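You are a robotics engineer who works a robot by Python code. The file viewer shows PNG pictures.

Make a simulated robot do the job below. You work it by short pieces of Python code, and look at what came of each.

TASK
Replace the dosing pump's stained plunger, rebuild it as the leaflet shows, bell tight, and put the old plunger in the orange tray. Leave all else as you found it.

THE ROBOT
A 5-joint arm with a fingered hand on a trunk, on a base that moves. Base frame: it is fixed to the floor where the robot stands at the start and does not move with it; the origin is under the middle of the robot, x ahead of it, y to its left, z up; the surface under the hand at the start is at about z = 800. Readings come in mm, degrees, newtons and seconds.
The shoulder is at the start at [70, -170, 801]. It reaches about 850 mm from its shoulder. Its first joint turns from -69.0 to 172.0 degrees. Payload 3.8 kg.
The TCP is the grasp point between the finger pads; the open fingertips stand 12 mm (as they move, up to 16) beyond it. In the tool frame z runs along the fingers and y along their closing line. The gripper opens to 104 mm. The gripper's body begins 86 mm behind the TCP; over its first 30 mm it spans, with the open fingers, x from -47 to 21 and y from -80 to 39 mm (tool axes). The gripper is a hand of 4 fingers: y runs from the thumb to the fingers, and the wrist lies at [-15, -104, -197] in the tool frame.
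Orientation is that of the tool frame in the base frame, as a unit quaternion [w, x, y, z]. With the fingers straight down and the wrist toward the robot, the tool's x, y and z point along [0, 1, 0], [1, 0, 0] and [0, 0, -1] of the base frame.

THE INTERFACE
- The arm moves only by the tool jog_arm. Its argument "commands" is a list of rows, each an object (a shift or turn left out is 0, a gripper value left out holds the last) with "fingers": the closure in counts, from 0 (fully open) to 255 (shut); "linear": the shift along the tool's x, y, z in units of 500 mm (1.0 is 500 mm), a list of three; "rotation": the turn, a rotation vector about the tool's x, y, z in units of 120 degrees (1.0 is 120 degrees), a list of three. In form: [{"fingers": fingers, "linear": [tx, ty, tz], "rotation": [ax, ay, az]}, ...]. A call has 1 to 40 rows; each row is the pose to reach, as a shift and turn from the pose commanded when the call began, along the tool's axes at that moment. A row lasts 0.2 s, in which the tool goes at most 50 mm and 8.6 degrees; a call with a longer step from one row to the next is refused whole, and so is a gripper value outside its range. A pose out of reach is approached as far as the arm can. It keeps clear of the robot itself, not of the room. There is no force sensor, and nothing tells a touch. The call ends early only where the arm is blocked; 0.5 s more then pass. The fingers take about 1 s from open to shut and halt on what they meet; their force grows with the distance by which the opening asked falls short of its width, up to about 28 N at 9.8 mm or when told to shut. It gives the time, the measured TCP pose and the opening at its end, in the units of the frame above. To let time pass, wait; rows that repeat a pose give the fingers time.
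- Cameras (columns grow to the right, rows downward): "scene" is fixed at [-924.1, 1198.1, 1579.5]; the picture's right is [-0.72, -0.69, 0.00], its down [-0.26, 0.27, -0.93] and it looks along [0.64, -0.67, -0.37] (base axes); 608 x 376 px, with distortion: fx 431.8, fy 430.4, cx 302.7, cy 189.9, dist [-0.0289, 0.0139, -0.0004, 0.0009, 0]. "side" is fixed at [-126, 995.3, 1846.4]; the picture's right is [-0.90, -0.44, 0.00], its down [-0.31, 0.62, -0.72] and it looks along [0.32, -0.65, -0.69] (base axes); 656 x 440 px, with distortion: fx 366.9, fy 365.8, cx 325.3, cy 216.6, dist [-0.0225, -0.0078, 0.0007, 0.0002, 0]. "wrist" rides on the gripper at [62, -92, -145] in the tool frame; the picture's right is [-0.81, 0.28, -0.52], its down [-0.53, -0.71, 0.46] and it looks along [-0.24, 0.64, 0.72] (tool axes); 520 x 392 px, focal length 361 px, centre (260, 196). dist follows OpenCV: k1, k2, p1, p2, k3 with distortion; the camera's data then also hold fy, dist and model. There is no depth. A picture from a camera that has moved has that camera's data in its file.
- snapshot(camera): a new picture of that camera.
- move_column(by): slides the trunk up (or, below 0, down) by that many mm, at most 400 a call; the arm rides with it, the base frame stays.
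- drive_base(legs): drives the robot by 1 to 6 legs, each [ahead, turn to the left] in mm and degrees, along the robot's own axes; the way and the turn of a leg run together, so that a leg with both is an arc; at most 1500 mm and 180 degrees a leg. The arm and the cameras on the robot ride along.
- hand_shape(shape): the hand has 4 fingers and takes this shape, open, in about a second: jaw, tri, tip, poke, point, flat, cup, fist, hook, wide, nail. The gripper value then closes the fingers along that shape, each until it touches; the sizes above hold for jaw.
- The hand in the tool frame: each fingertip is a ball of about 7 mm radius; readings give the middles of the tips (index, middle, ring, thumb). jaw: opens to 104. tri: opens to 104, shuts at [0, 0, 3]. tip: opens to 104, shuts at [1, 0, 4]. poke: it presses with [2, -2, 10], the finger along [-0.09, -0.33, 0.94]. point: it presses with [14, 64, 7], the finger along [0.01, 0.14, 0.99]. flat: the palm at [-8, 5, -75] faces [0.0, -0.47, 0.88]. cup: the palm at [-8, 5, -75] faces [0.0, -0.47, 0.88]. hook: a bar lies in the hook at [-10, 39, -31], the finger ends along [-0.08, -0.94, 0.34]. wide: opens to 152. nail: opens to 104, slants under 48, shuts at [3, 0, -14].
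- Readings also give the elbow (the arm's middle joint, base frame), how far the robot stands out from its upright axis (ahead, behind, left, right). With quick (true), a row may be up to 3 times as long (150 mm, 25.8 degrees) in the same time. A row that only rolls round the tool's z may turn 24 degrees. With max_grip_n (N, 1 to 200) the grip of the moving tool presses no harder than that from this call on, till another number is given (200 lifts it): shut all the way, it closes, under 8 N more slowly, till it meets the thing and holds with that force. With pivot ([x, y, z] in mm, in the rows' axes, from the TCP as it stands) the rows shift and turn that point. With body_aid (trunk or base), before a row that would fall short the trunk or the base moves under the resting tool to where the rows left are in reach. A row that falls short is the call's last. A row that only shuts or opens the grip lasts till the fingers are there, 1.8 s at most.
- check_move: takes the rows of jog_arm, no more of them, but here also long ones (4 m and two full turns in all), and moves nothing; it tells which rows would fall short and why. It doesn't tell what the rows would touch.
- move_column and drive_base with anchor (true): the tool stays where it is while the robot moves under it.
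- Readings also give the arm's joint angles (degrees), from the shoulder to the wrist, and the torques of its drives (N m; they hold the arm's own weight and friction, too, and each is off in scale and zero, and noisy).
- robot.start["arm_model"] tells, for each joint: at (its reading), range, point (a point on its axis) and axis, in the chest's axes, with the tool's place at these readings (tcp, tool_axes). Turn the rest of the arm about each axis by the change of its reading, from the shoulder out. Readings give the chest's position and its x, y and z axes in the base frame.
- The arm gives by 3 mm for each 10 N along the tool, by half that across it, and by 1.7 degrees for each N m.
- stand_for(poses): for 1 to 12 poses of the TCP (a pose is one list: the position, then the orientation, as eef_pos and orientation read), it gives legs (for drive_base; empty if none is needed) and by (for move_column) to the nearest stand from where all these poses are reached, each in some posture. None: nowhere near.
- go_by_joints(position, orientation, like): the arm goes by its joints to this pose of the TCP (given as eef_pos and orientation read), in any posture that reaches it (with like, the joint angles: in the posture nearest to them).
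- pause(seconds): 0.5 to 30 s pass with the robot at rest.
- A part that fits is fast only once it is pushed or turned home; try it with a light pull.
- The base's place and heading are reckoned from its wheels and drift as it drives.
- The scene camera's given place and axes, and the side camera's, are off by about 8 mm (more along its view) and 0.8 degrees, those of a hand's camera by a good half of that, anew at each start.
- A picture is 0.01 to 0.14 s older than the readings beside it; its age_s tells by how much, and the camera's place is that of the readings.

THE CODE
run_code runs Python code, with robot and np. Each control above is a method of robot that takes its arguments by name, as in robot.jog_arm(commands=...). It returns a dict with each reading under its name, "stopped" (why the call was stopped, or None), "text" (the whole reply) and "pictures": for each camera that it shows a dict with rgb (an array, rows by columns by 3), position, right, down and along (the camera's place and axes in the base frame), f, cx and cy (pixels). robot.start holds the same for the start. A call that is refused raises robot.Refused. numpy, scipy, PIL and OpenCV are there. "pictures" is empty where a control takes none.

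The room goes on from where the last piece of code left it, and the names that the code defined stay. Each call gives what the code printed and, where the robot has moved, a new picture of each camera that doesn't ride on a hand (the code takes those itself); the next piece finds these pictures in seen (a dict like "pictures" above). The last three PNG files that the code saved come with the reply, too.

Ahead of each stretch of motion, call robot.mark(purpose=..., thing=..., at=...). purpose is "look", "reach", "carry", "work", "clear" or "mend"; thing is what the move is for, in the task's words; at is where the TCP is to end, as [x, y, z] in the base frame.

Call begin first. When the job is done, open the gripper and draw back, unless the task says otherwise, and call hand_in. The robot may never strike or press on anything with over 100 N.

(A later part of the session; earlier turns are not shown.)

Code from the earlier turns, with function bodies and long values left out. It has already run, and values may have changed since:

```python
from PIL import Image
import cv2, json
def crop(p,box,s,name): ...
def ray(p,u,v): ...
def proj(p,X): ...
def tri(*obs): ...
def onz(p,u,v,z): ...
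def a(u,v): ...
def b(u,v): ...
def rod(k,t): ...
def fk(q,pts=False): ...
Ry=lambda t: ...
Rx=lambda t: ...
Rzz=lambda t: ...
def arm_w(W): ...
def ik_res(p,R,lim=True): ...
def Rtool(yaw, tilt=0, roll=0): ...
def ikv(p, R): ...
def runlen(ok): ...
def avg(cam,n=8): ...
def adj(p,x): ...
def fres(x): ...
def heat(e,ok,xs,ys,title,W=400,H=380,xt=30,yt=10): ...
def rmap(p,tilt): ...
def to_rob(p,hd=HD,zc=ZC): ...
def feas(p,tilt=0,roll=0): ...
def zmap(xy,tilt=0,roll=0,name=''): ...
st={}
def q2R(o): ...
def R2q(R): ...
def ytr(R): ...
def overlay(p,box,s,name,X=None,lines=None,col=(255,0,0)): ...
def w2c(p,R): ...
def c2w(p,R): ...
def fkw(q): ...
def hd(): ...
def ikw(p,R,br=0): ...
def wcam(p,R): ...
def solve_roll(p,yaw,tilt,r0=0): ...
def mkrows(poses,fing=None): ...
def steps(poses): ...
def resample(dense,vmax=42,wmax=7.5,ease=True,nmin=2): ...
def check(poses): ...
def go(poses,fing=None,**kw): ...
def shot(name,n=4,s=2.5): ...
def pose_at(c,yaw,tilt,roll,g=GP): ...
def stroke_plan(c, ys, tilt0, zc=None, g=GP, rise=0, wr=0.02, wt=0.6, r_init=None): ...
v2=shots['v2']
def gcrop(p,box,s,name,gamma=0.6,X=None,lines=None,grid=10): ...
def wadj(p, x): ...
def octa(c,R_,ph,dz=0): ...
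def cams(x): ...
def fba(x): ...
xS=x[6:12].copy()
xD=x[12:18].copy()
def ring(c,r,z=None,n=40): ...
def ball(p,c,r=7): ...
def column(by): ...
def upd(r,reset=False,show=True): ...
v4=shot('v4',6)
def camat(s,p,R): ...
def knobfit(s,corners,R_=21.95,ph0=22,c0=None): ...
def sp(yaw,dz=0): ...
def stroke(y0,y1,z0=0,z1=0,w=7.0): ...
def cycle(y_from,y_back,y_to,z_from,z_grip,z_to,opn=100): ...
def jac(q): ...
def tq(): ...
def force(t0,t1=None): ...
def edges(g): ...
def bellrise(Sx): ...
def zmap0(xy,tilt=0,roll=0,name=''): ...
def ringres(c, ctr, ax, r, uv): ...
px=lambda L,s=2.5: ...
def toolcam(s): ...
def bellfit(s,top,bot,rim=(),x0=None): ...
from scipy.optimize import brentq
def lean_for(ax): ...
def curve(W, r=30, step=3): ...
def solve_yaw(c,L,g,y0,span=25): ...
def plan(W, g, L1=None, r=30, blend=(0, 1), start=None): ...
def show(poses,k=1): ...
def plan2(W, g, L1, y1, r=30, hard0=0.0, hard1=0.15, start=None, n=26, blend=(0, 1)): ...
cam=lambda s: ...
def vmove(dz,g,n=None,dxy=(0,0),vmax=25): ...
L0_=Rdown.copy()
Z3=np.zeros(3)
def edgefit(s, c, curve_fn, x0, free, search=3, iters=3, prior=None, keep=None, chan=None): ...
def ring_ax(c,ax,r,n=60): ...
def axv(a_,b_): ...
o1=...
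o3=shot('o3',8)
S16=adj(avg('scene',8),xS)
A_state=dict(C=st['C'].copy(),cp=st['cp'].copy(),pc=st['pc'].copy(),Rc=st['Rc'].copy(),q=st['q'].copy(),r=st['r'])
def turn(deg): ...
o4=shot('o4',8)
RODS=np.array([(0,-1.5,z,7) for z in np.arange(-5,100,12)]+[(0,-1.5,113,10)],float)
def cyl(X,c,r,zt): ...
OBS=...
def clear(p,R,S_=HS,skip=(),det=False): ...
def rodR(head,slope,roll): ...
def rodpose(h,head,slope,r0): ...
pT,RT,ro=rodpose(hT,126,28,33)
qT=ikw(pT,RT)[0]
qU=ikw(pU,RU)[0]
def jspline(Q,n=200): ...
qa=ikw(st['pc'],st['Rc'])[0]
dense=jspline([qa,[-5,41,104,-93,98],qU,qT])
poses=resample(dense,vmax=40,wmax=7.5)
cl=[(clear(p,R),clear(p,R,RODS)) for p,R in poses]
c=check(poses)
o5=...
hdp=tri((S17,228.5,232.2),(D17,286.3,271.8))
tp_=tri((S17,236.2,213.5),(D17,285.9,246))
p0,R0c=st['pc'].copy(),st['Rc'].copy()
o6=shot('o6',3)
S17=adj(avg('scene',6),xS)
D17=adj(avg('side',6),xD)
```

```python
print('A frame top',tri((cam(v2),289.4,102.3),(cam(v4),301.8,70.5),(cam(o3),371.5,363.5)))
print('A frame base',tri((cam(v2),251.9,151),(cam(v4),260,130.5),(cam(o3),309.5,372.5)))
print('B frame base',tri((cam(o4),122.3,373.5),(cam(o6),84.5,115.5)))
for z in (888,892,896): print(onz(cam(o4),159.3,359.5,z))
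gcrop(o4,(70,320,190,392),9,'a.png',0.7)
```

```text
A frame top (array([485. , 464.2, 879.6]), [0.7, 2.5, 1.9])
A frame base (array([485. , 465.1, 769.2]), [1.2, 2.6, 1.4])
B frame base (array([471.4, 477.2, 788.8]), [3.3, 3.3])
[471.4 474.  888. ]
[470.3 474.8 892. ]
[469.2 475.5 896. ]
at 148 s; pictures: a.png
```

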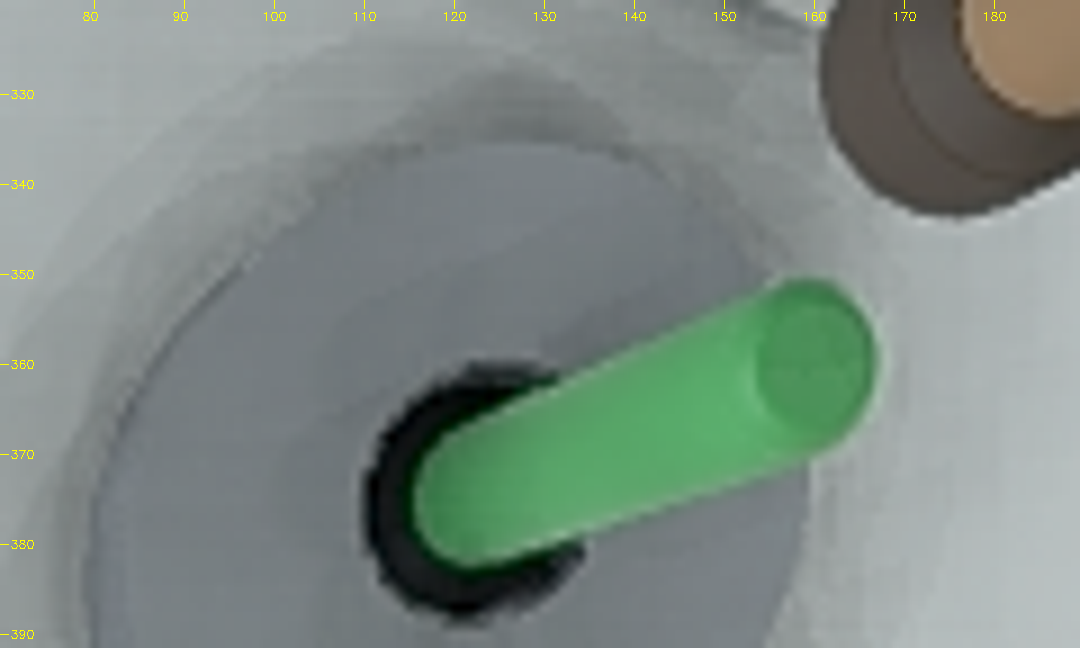

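```python
OBS['new']=((471,475),8,896); OBS['holder']=((471,475),31,792)
cN=np.array([470.5,475,935.]); yN=solve_yaw(cN,L0_,Z3,25,40); RN=Rzz(np.radians(yN))@L0_; qN=ikw(cN,RN)[0]; print(yN,qN)
qa=ikw(st['pc'],st['Rc'])[0]
dense=jspline([qa,[-44,38,92,-22,142],[-14,40,97,-75,97],qN]); poses=resample(dense,vmax=42,wmax=7.8); poses[-1]=(cN,RN)
cl=[clear(p,R) for p,R in poses]
for (p,R),c_ in zip(poses,cl): print(p.round(),ytr(R).round(),c_)
c=check(poses); print(c,steps(poses).max(0))
if c.startswith('every') and min(x[0] for x in cl[2:])>20:
    robot.mark(purpose='reach',thing='new green plunger',at=[470,475,882])
    go(poses,150); n1=shot('n1',8); gcrop(n1,(130,230,300,392),6,'a.png',0.7)
```

```text
33.70755602966269 [  5.62952257  31.17505918  77.18920086 -62.46026196  58.83833474]
[399. 218. 835.] [14. 33. 54.] (11.6, 'rim')
[400. 215. 847.] [ 9. 34. 48.] (24.8, 'rim')
[403. 223. 862.] [ 3. 31. 40.] (48.6, 'rim')
[412. 242. 874.] [ 1. 25. 35.] (56.7, 'rim')
[425. 263. 885.] [ 0. 19. 30.] (65.2, 'rim')
[440. 286. 898.] [ 1. 13. 26.] (82.1, 'rim')
[455. 308. 914.] [ 2.  8. 21.] (103.8, 'rim')
[469. 332. 931.] [ 3.  3. 16.] (122.6, 'new')
[481. 357. 948.] [ 6. -0. 10.] (105.6, 'new')
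[487. 386. 958.] [11. -1.  5.] (87.2, 'new')
[486. 415. 955.] [18. -1.  2.] (63.9, 'new')
[481. 444. 946.] [26. -0.  1.] (41.5, 'new')
[474. 465. 938.] [31.  0.  0.] (31.4, 'new')
[470. 475. 935.] [34. -0.  0.] (28.2, 'new')
every row is in reach [32.73310159  7.44061969]
t 151.7 p [471.3, 473.4, 934.1] ytr [33.6  0.2 -0.3] w 42.6 q [  6.   31.   76.5 -62.5  58.5] chest [-0.9, 0.4, 1470.0] base [1.6, -1.9, 90.1] tq [7.35 6.55 4.57 0.45 0.01]  
  err [ 0.8 -1.6 -0.9] [-0.4  0.1 -0.1] travel [-923.0, 17.0]
at 152 s; pictures: scene, side, n1.png, a.png
```

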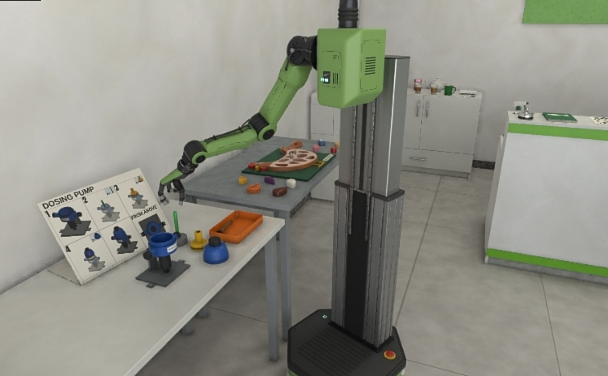

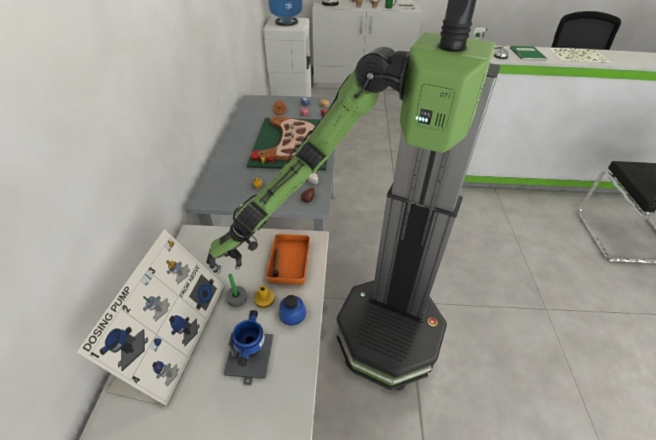

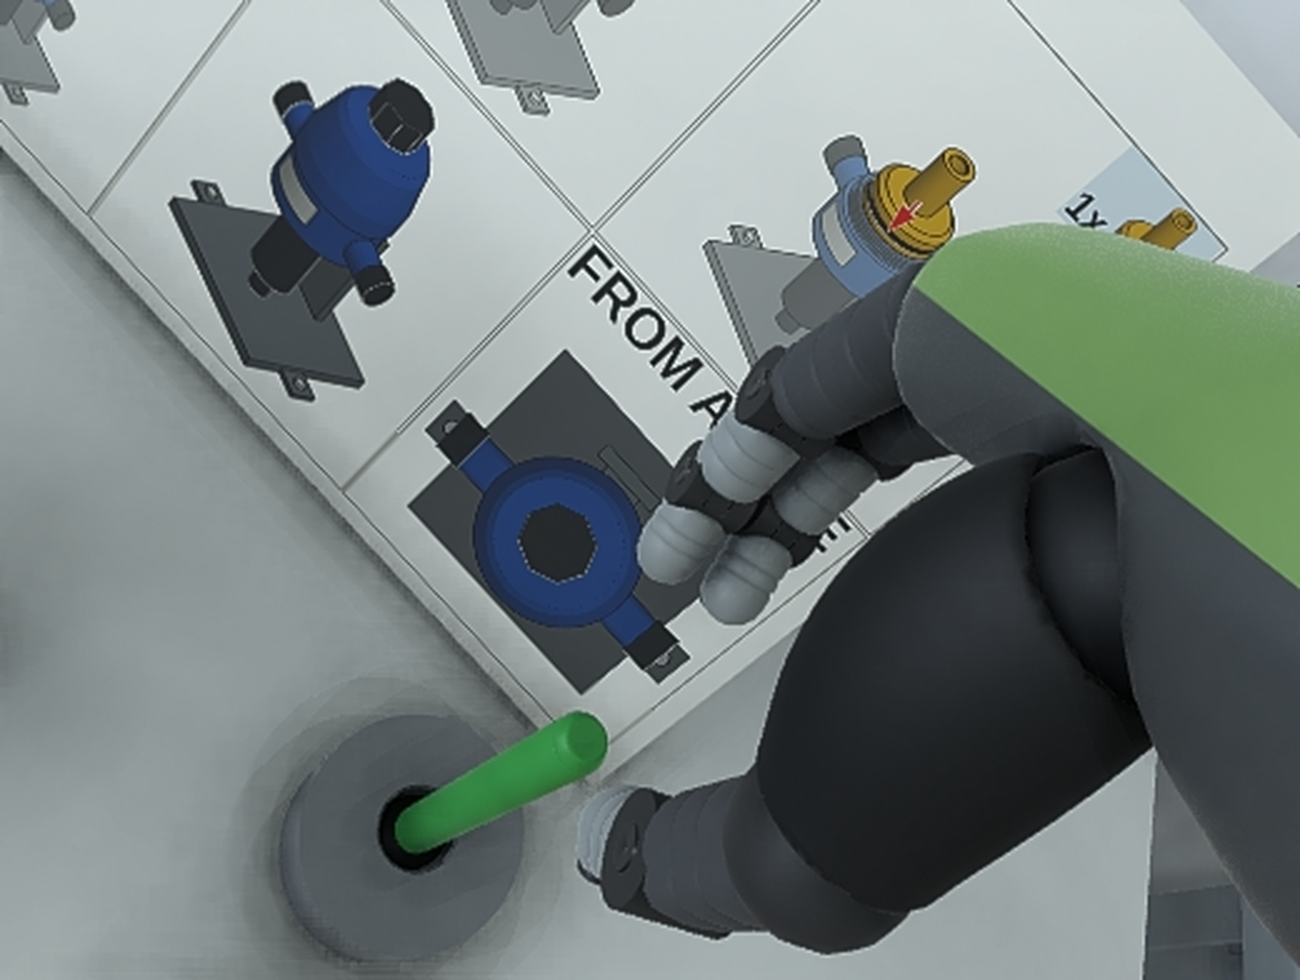

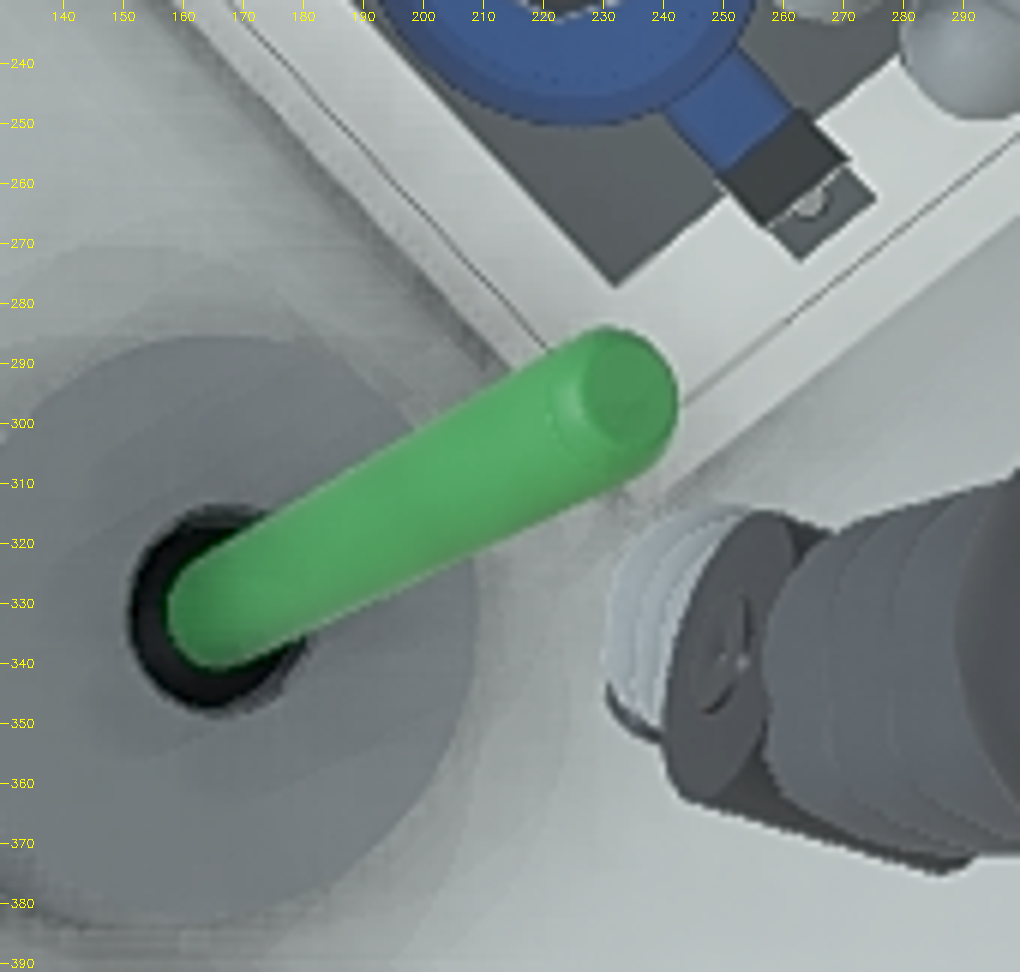

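```python
print(tri((cam(n1),234.3,295.5),(cam(o4),159.8,359.5)),tri((cam(n1),165.3,331),(cam(o4),122.3,374.7)),tri((cam(n1),165.3,331),(cam(o6),84.5,115.5)))
tn=toolcam(n1); to=toolcam(o1)
def ontz(c,u,v,z): o,d=ray(c,u,v); return (o+d*(z-o[2])/d[2]).round(1)
print('old top',[ontz(to,286.7,263.3,z) for z in (-9,-11,-13)])
print('old in grip',[ontz(toolcam(o3),286.6,264.8,z) for z in (-11,)],[ontz(toolcam(o3),184,322.5,z) for z in (98,103)])
for z in (36,39,42): print(ontz(tn,234.3,295.5,z),ontz(tn,165.3,331,z+112))
# rod width as a range cue
def rodwidth(s,a_,b_,ts):
    im=s['rgb'].astype(np.float32); a_=np.array(a_,float); b_=np.array(b_,float); d=(b_-a_)/np.linalg.norm(b_-a_); n=np.array([d[1],-d[0]]); out=[]
    for t in ts:
        c=a_+(b_-a_)*t; ds=np.arange(-22,22,.2); Q=(c+ds[:,None]*n).astype(np.float32); v=cv2.remap(im,Q[None,:,0].copy(),Q[None,:,1].copy(),cv2.INTER_LINEAR)[0]
        g=np.linalg.norm(v[4:]-v[:-4],axis=1); m=len(g)//2; i=np.argmax(g[:m-20]); j=m+20+np.argmax(g[m+20:]); out.append((c+ds[i+2]*n,c+ds[j+2]*n))
    return out
def rodrange(c,pairs,r=7):
    out=[]
    for u,v in pairs:
        d1=ray(c,*u)[1]; d2=ray(c,*v)[1]; h=np.arccos(d1@d2)/2; m=(d1+d2)/np.linalg.norm(d1+d2); out.append((c['position']+m*r/np.sin(h)).round(1).tolist())
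    return out
print(rodrange(to,rodwidth(o1,(286.7,263.3),(210,303),[.15,.25,.35])));print(rodrange(tn,rodwidth(n1,(234.3,295.5),(165.3,331),[.25,.35,.5,.7])))
```

```text
(array([471.7, 472.5, 891. ]), [1.9, 1.9]) (array([470.9, 473.6, 775.1]), [1.7, 1.7]) (array([470.2, 472.7, 790.6]), [3.8, 3.8])
old top [array([-2.5,  1.3, -9. ]), array([ -1.5,  -0. , -11. ]), array([ -0.5,  -1.4, -13. ])]
old in grip [array([ -1.7,  -0.8, -11. ])] [array([ 3.7, -7.7, 98. ]), array([  2.4,  -5.9, 103. ])]
[-0.2 -3.6 36. ] [  1.8  -2.8 148. ]
[-1.3 -2.2 39. ] [  1.2  -1.9 151. ]
[-2.4 -0.7 42. ] [  0.5  -1.  154. ]
[[1.1, -3.4, -6.8], [0.4, -2.5, 1.2], [1.9, -4.3, 4.9]]
[[0.3, -3.7, 57.0], [-0.1, -2.8, 68.4], [-2.2, 0.8, 92.8], [1.7, -4.6, 102.0]]
at 152 s; pictures: none, as the robot has not moved
```

```python
yv=st['Rc'][:,1]; cG=st['pc']-1.5*yv+[0,0,-51.5]
go(resample(plan([np.r_[cG[:2],915],cG],Z3,r=8),vmax=22),160); n2=shot('n2',6)
Image.fromarray(np.hstack([gcrop(s,(190,210,330,350),5,None,0.6) for s in (o1,n2)])).save('a.png')
```

```text
t 153.1 p [470.7, 473.2, 882.6] ytr [41. -0.  0.] w 38.4 q [  6.9  28.4  65.2 -48.1  51.7] chest [-0.8, 0.2, 1470.0] base [1.6, -1.9, 90.1] tq [ 7.91  6.38  4.62  0.34 -0.06]  
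  err [ 1.4 -1.  -0.9] [0.  0.  0.3] travel [-923.0, 17.0]
at 153 s; pictures: scene, side, n2.png, a.png
```

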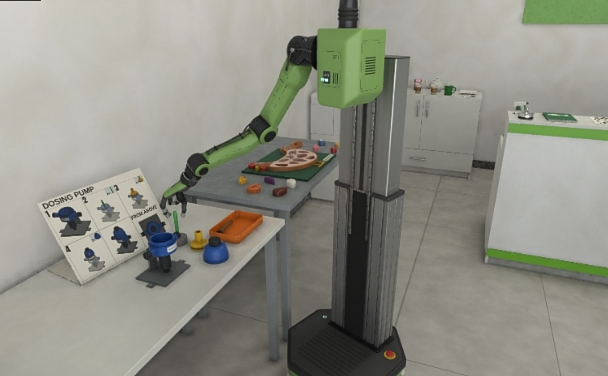

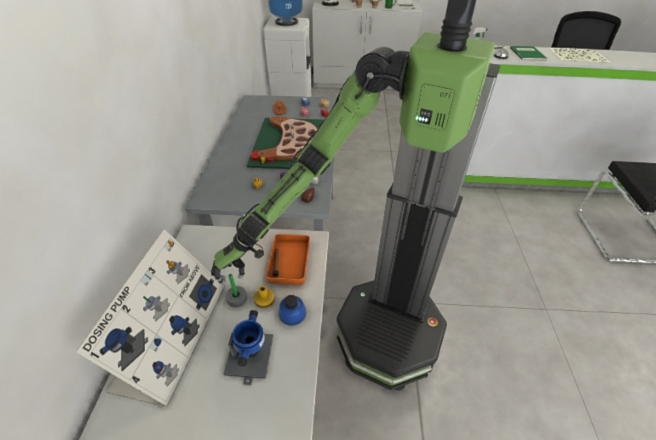

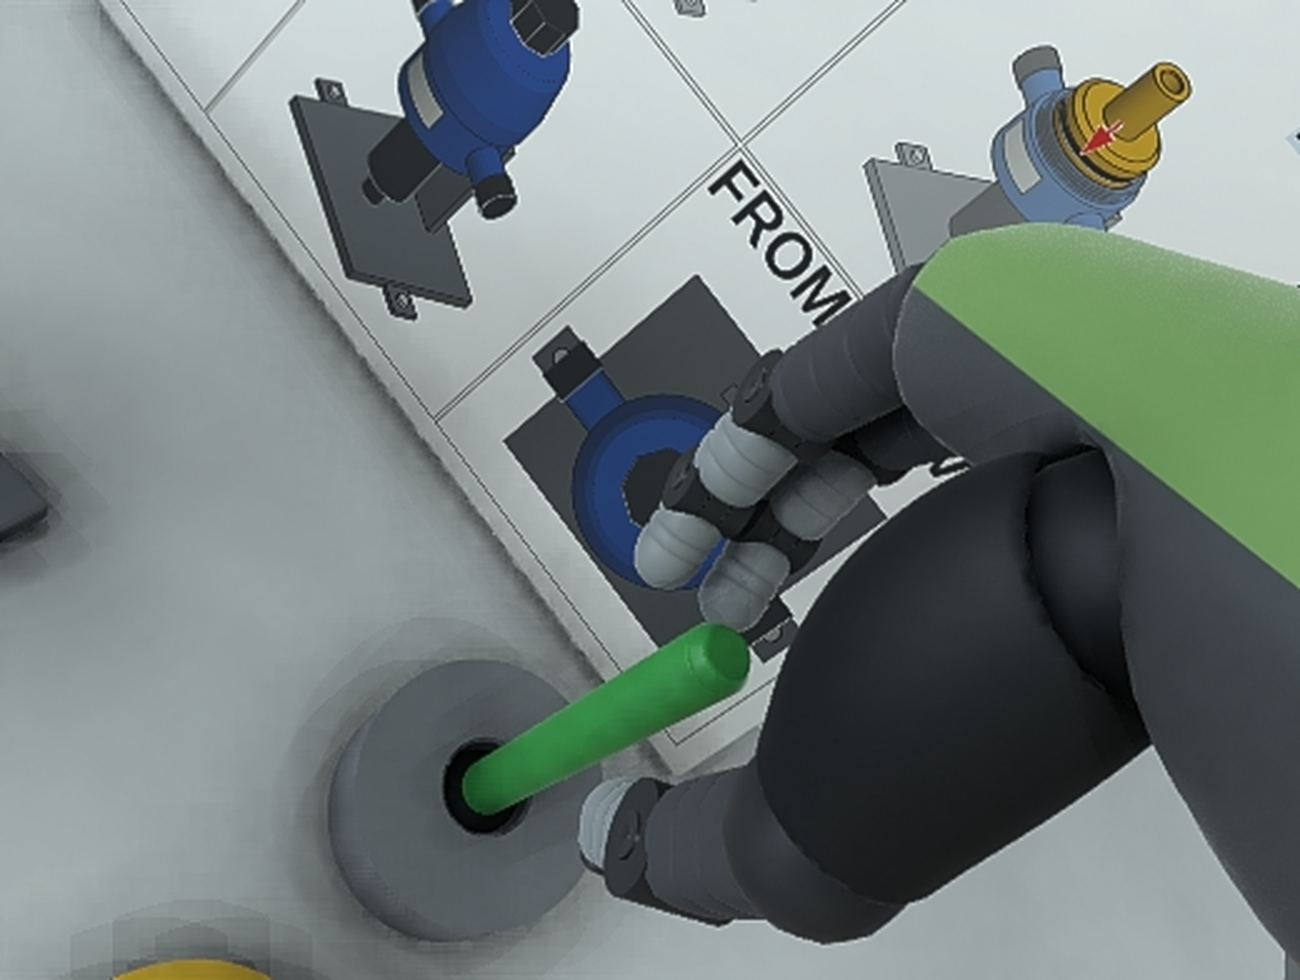

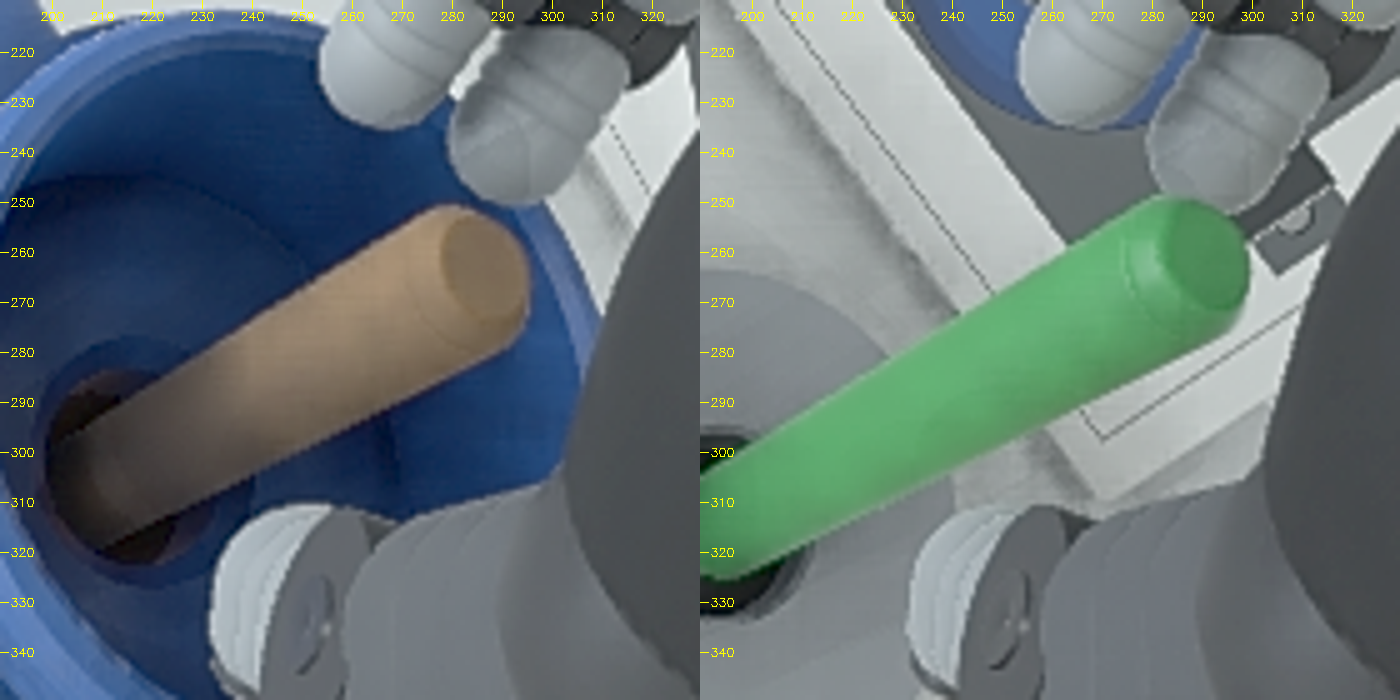

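```python
go([(st['pc'],st['Rc'])],[255],max_grip_n=11); print(st['r']['fingertips']); n3=shot('n3',3)
robot.mark(purpose='carry',thing='new green plunger (into the pump)',at=[304,618,921])
prA=A_state['C'].T@(A_state['pc']-A_state['cp']); tgt=st['C']@prA+st['cp']; tgt[2]=1048; print(tgt)
dense=plan([np.r_[st['pc'][:2],960],tgt],Z3,r=30); poses=resample(dense,vmax=22); c=check(poses); print(c)
if c.startswith('every') and st['r']['grip_width']>3:
    go(poses); print(st['r']['fingertips']); n4=shot('n4',6)
    Image.fromarray(np.hstack([gcrop(s,(140,230,310,380),4.5,None,0.6) for s in (o4,n4)])).save('a.png')
```

```text
t 154.8 p [471.0, 473.2, 883.0] ytr [40.7  0.1 -0.2] w 5.9 q [  6.9  28.5  65.3 -48.2  51.8] chest [-0.8, 0.3, 1470.0] base [1.6, -1.9, 90.1] tq [ 7.56  6.2   4.17  0.48 -0.04]  
  err [ 1.7 -1.  -0.5] [-0.2 -0.1  0. ] travel [-923.0, 17.0]
[[9.0, 5.9, 4.1], [-8.7, 9.8, 3.7], [-25.2, -7.2, -54.8], [0.4, -15.3, 3.4]]
[ 489.52486954  484.27753528 1048.        ]
every row is in reach
t 157.3 p [492.7, 482.7, 1046.8] ytr [13.2 -0.1 -0.1] w 7.2 q [ 13.5  36.   87.7 -90.7  71.3] chest [-0.7, 0.3, 1470.0] base [1.6, -1.9, 90.1] tq [ 9.25  6.78  4.2   0.21 -0.05]  
  err [ 3.2 -1.6 -1.2] [-0.1 -0.1  0. ] travel [-923.0, 17.0]
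[[8.4, 5.7, 3.1], [-8.7, 9.8, 3.7], [-25.3, -2.8, -67.0], [-0.1, -11.2, 1.7]]
at 157 s; pictures: scene, side, n3.png, n4.png, a.png
```

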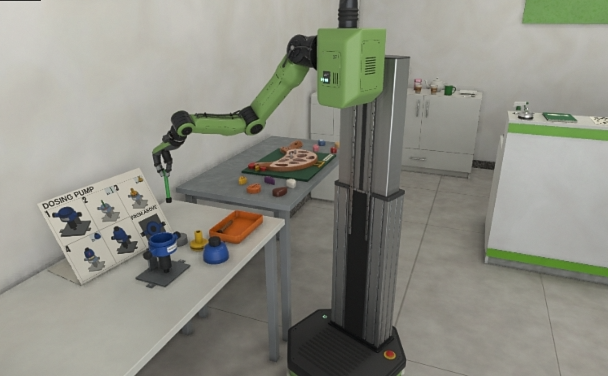

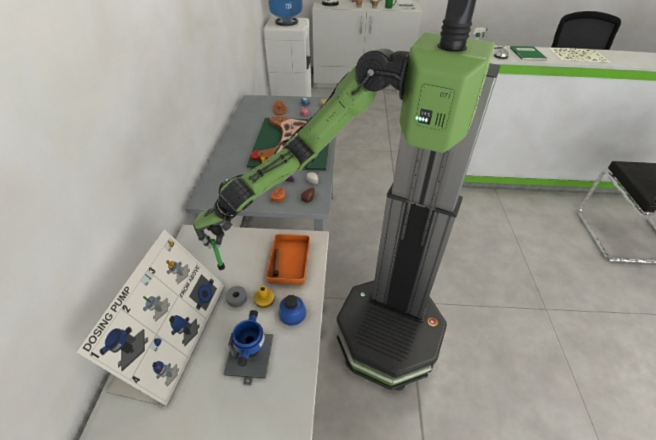

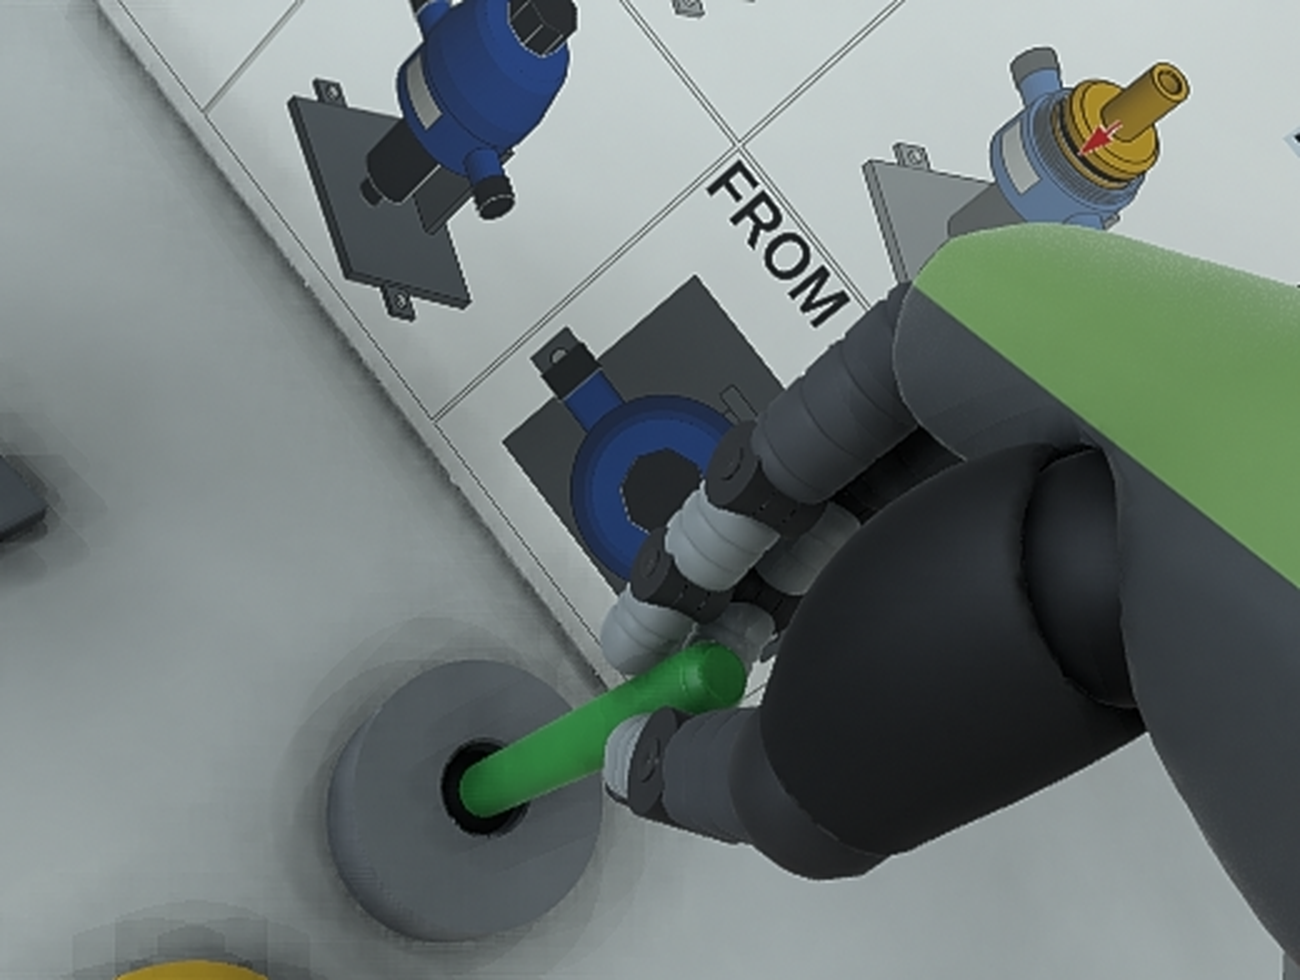

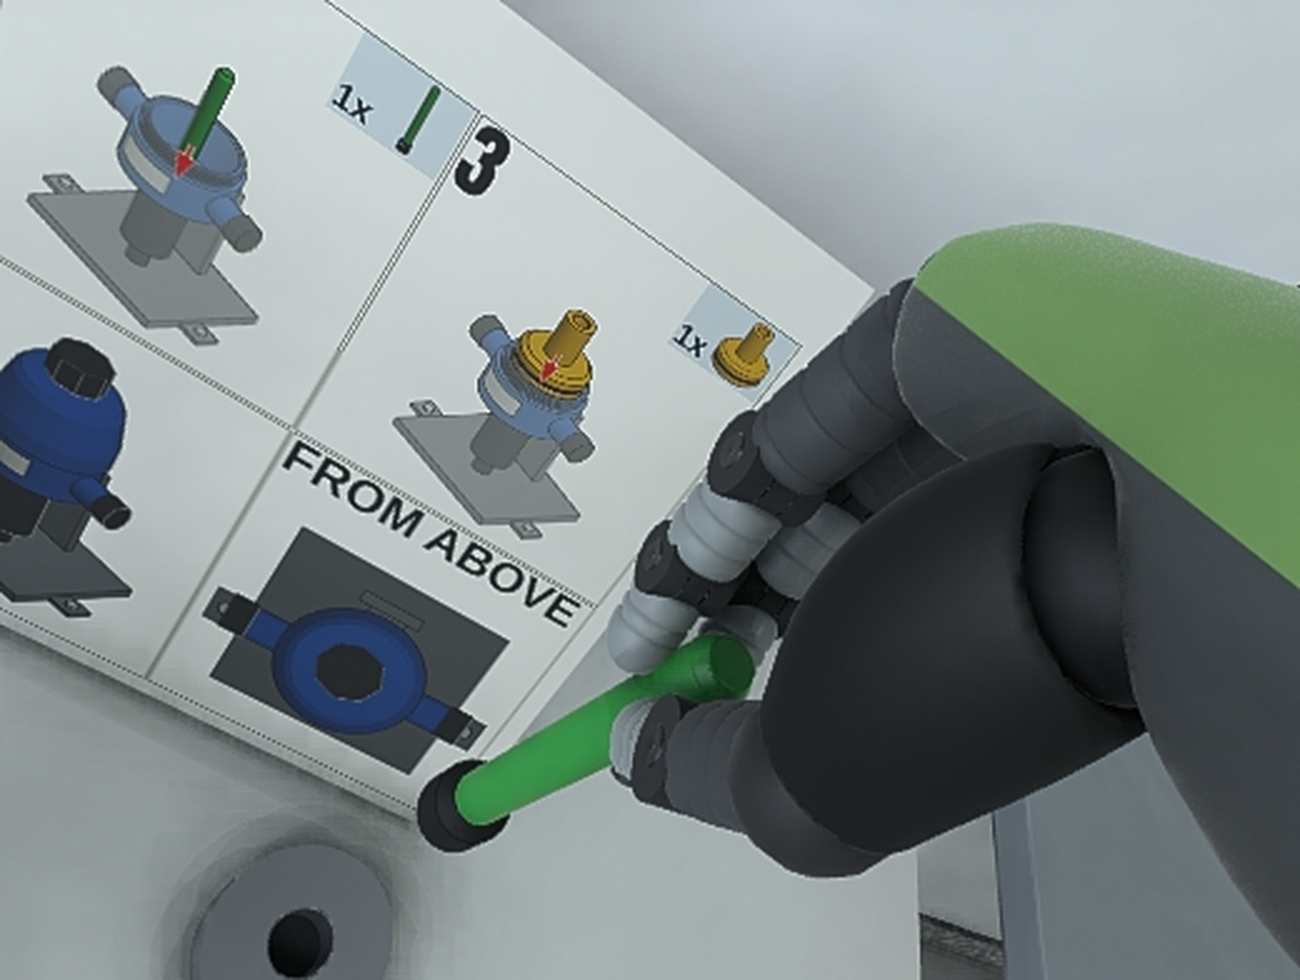

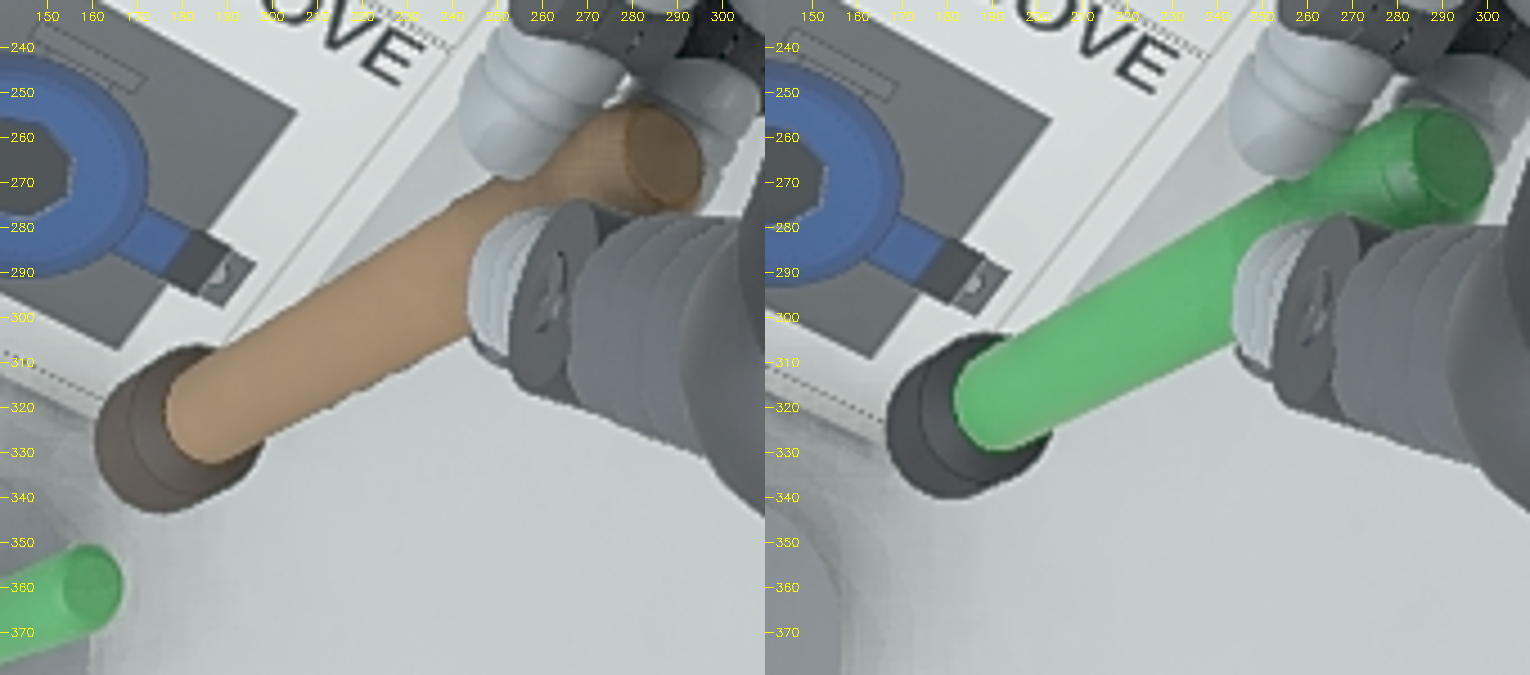

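```python
turn(19.6); n5=shot('n5',8); print(st['r']['fingertips'])
Image.fromarray(np.hstack([gcrop(s,(85,255,235,392),5,None,0.5) for s in (o3,n5)])).save('a.png')
S18=adj(avg('scene',8),xS); Image.fromarray(np.hstack([gcrop(s,(135,185,190,260),12,None,0.7) for s in (S16,S18)])).save('b.png')
```

```text
t 159.2 p [302.5, 619.8, 1046.9] ytr [33.  -0.1 -0.1] w 5.5 q [ 13.4  36.   87.7 -90.5  71.2] chest [-1.3, 0.7, 1470.0] base [-1.0, 3.5, 109.7] tq [8.89 6.85 4.33 0.27 0.  ]  
  heading 109.56 cmd-meas [-3.7  1.   1.1] [ 0.04  0.08 -0.23]
[[9.1, 4.4, 3.2], [-8.7, 9.8, 3.7], [-25.3, -2.8, -67.0], [-1.0, -11.4, 2.5]]
at 159 s; pictures: scene, side, n5.png, a.png, b.png
```

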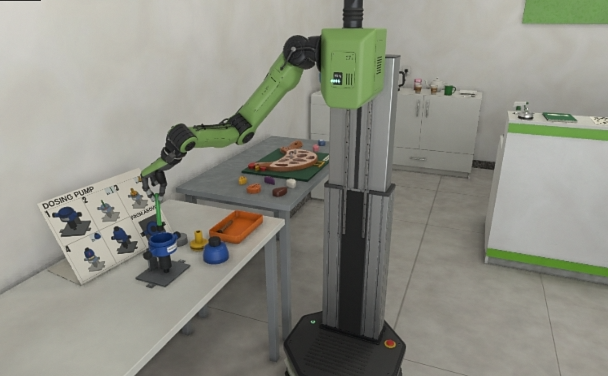

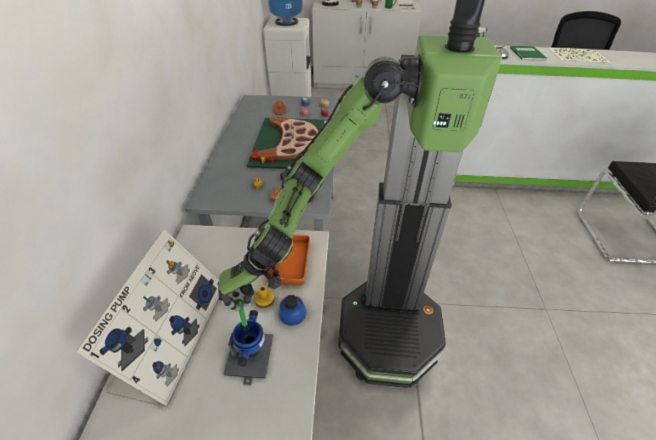

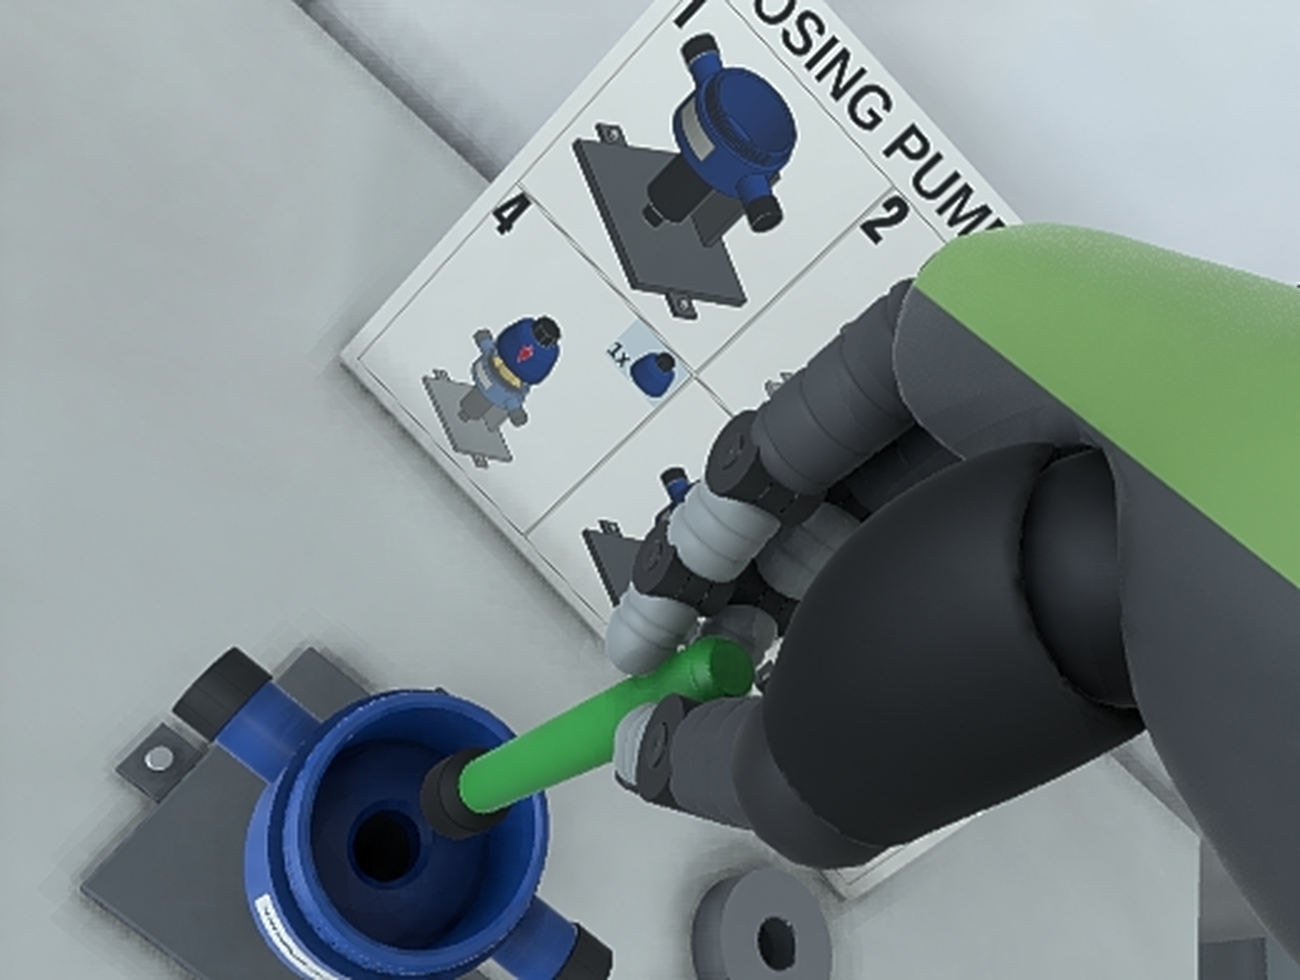

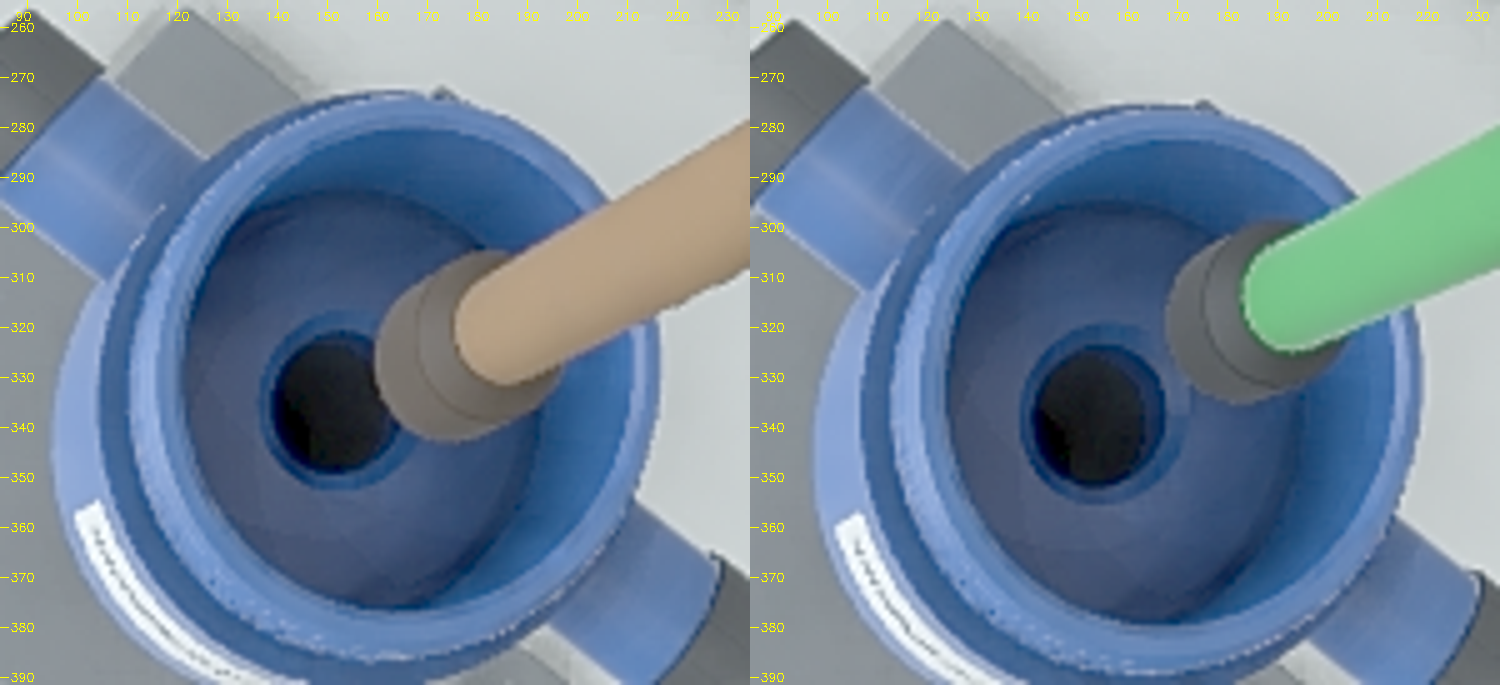

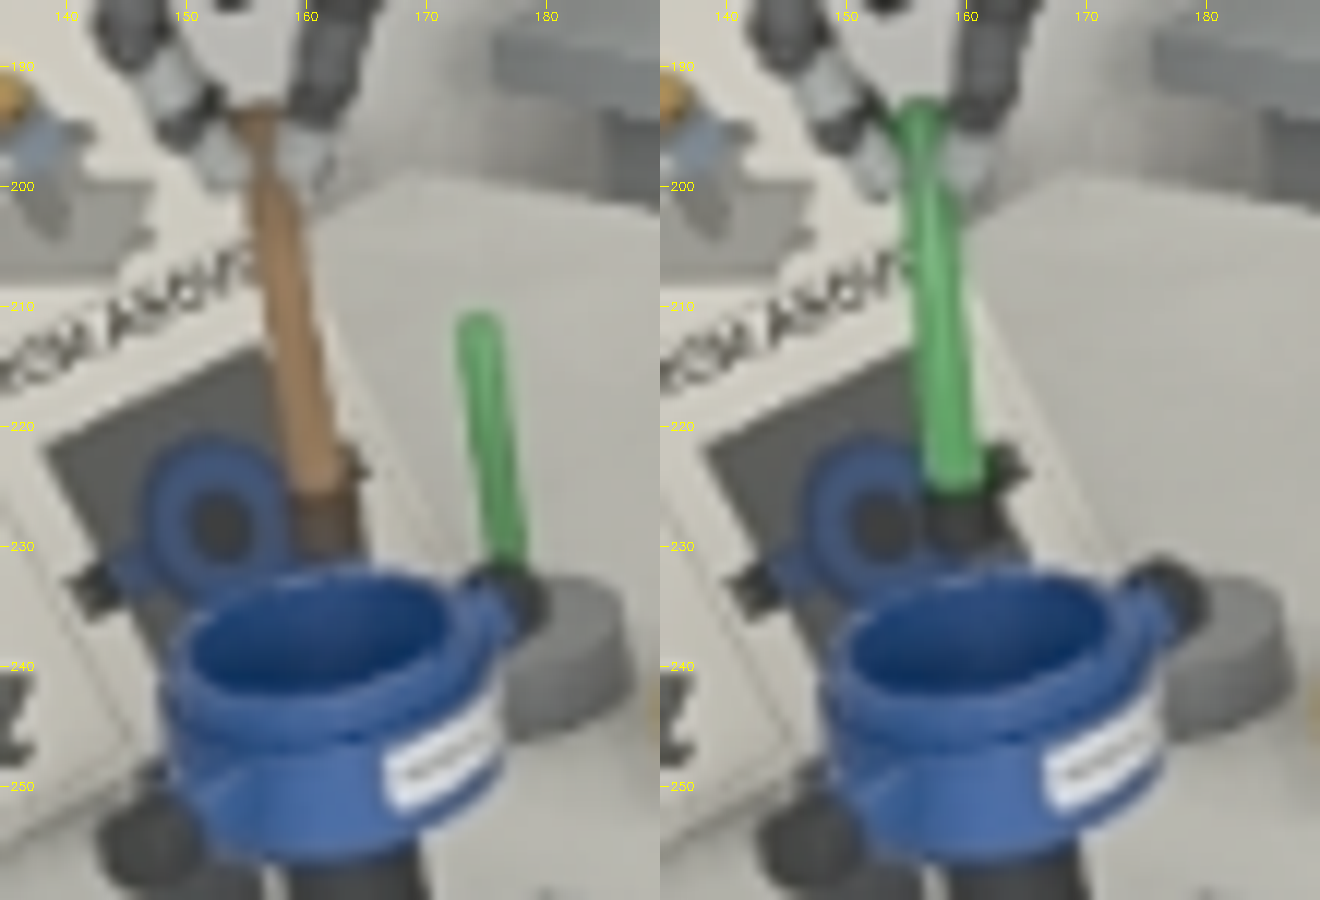

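```python
def bright(s,g=0.5): q=dict(s); q['rgb']=(255*(s['rgb']/255.)**g).astype(np.uint8); return q
print('hole',tri((cam(o1),218.6,301.8),(cam(o3),151.8,334.6)))
HZ=866.
def holefit(s,uv,z=HZ,keep=None):
    c=cam(s); c0=onz(c,*uv,z); x,n,m=edgefit(bright(s),c,lambda x:[ring(x[:3],x[3],n=50)],[*c0,14.3],[0,1,3],search=2,keep=keep); return x,n,m
for s,uv,kp in ((o3,(151.8,334.6),lambda k,u:u[0]<158),(n5,(154.3,337.3),None)):
    x,n,m=holefit(s,uv,keep=kp); print(x.round(2),n,m,(s['tR'].T@(x[:3]-s['tp'])).round(1))
HOLE=x[:3].copy()
def rodfit(s,top_uv,base_uv,zt=-13):
    c=toolcam(s); T_=ontz(c,*top_uv,zt); o,d=ray(c,*base_uv); t=brentq(lambda t:np.linalg.norm(o+d*t-T_)-LROD,200,400); B_=o+d*t; ax=(B_-T_)/LROD; return T_,B_,ax,T_+ax*131
LROD=113
for nm,s,t_,b_,zt in (('old',o3,(286.6,264.8),(184.8,320.6),-11),('new',n5,(292.3,266.5),(192.2,314.2),-13.5)):
    T_,B_,ax,E_=rodfit(s,t_,b_,zt); print(nm,T_,B_.round(1),ax.round(3),E_.round(1))
tc=toolcam(n5); gcrop(tc,(120,240,310,370),7,'a.png',0.5,lines=[ring_ax(T_,ax,5.3),ring_ax(B_,ax,7),ring_ax(B_+ax*3,ax,10.3),ring_ax(E_,ax,10.3),ring_ax(n5['tR'].T@(HOLE-n5['tp']),axv(0,0),x[3])])
```

```text
hole (array([299.7, 618.9, 868.8]), [2.0, 2.0])
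[300.73 619.74 866.    14.52] 27 0.08 [  2.5   0.7 181.2]
[302.33 619.29 866.    14.46] 47 0.2 [ -0.   -0.6 180.9]
old [ -1.7  -0.8 -11. ] [  2.8  -5.  101.8] [ 0.04  -0.037  0.999] [  3.5  -5.7 119.8]
new [ -3.4  -1.7 -13.5] [ 0.5  0.2 99.4] [0.034 0.017 0.999] [  1.1   0.6 117.4]
at 159 s; pictures: a.png
```

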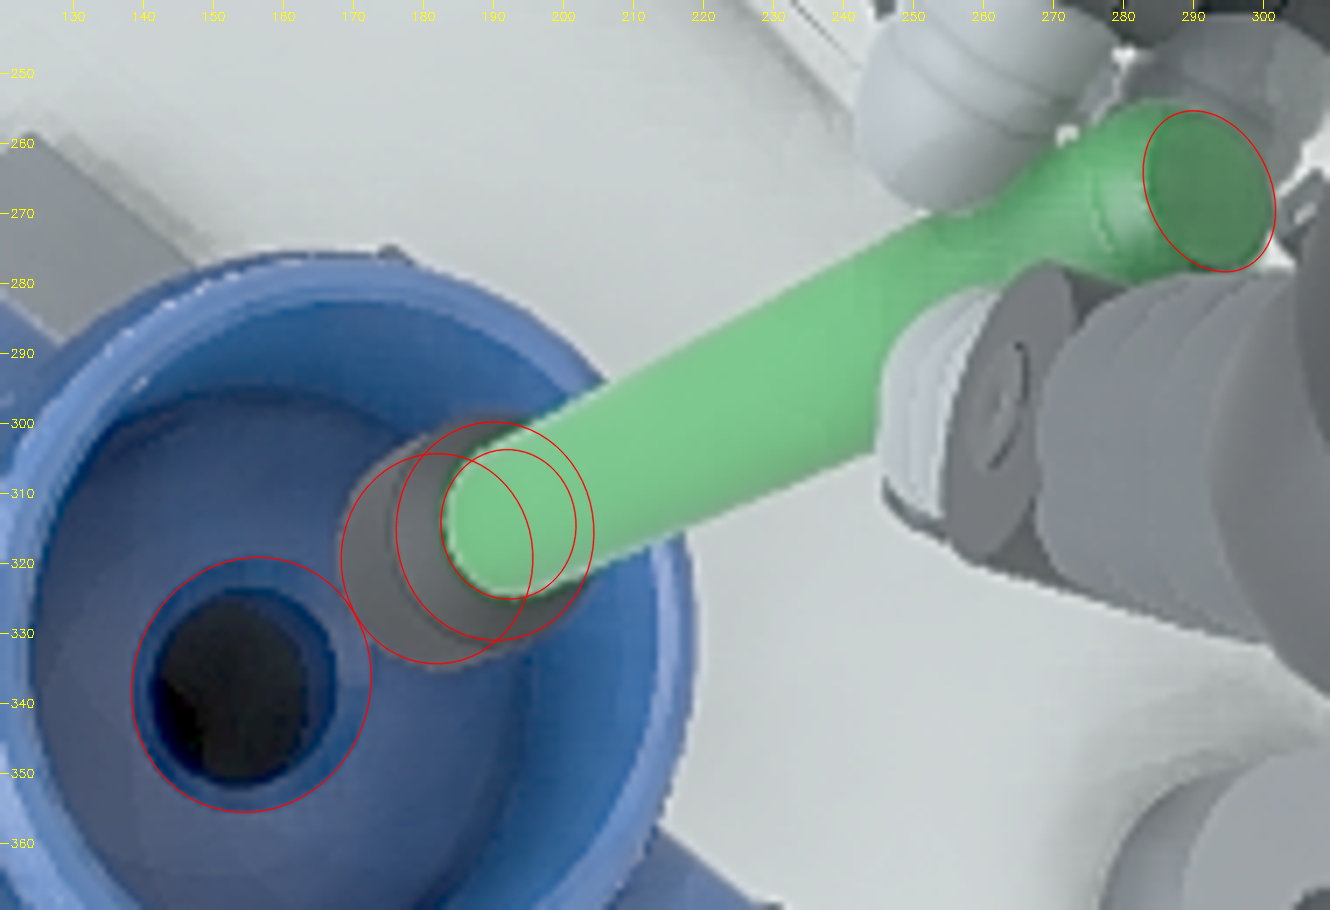

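```python
d=st['Rc']@np.array([-1.0,-1.0,0])+[0.8,0,0]; AX2=(st['pc']+d)[:2]; print(AX2)
go(resample(plan([(*AX2,1025),(*AX2,992)],Z3,r=8),vmax=20)); T_free=tq(); n6=shot('n6',6); print(st['r']['fingertips'])
gcrop(n6,(120,240,310,370),7,'a.png',0.45)
```

```text
[299.33586126 619.3780563 ]
t 160.6 p [303.5, 619.0, 990.5] ytr [41.7 -0.  -0.1] w 5.4 q [  9.8  34.2  81.4 -76.4  66.5] chest [-0.7, 0.4, 1470.0] base [-1.0, 3.5, 109.7] tq [ 8.66  7.25  4.82  0.19 -0.07]  
  err [ 4.2 -0.4 -1.5] [-0.  -0.1  0.3] travel [-923.0, 17.0]
[[9.4, 6.2, 2.6], [-8.7, 9.8, 3.7], [-25.3, -2.8, -67.0], [-0.4, -12.5, 3.2]]
at 161 s; pictures: scene, side, n6.png, a.png
```

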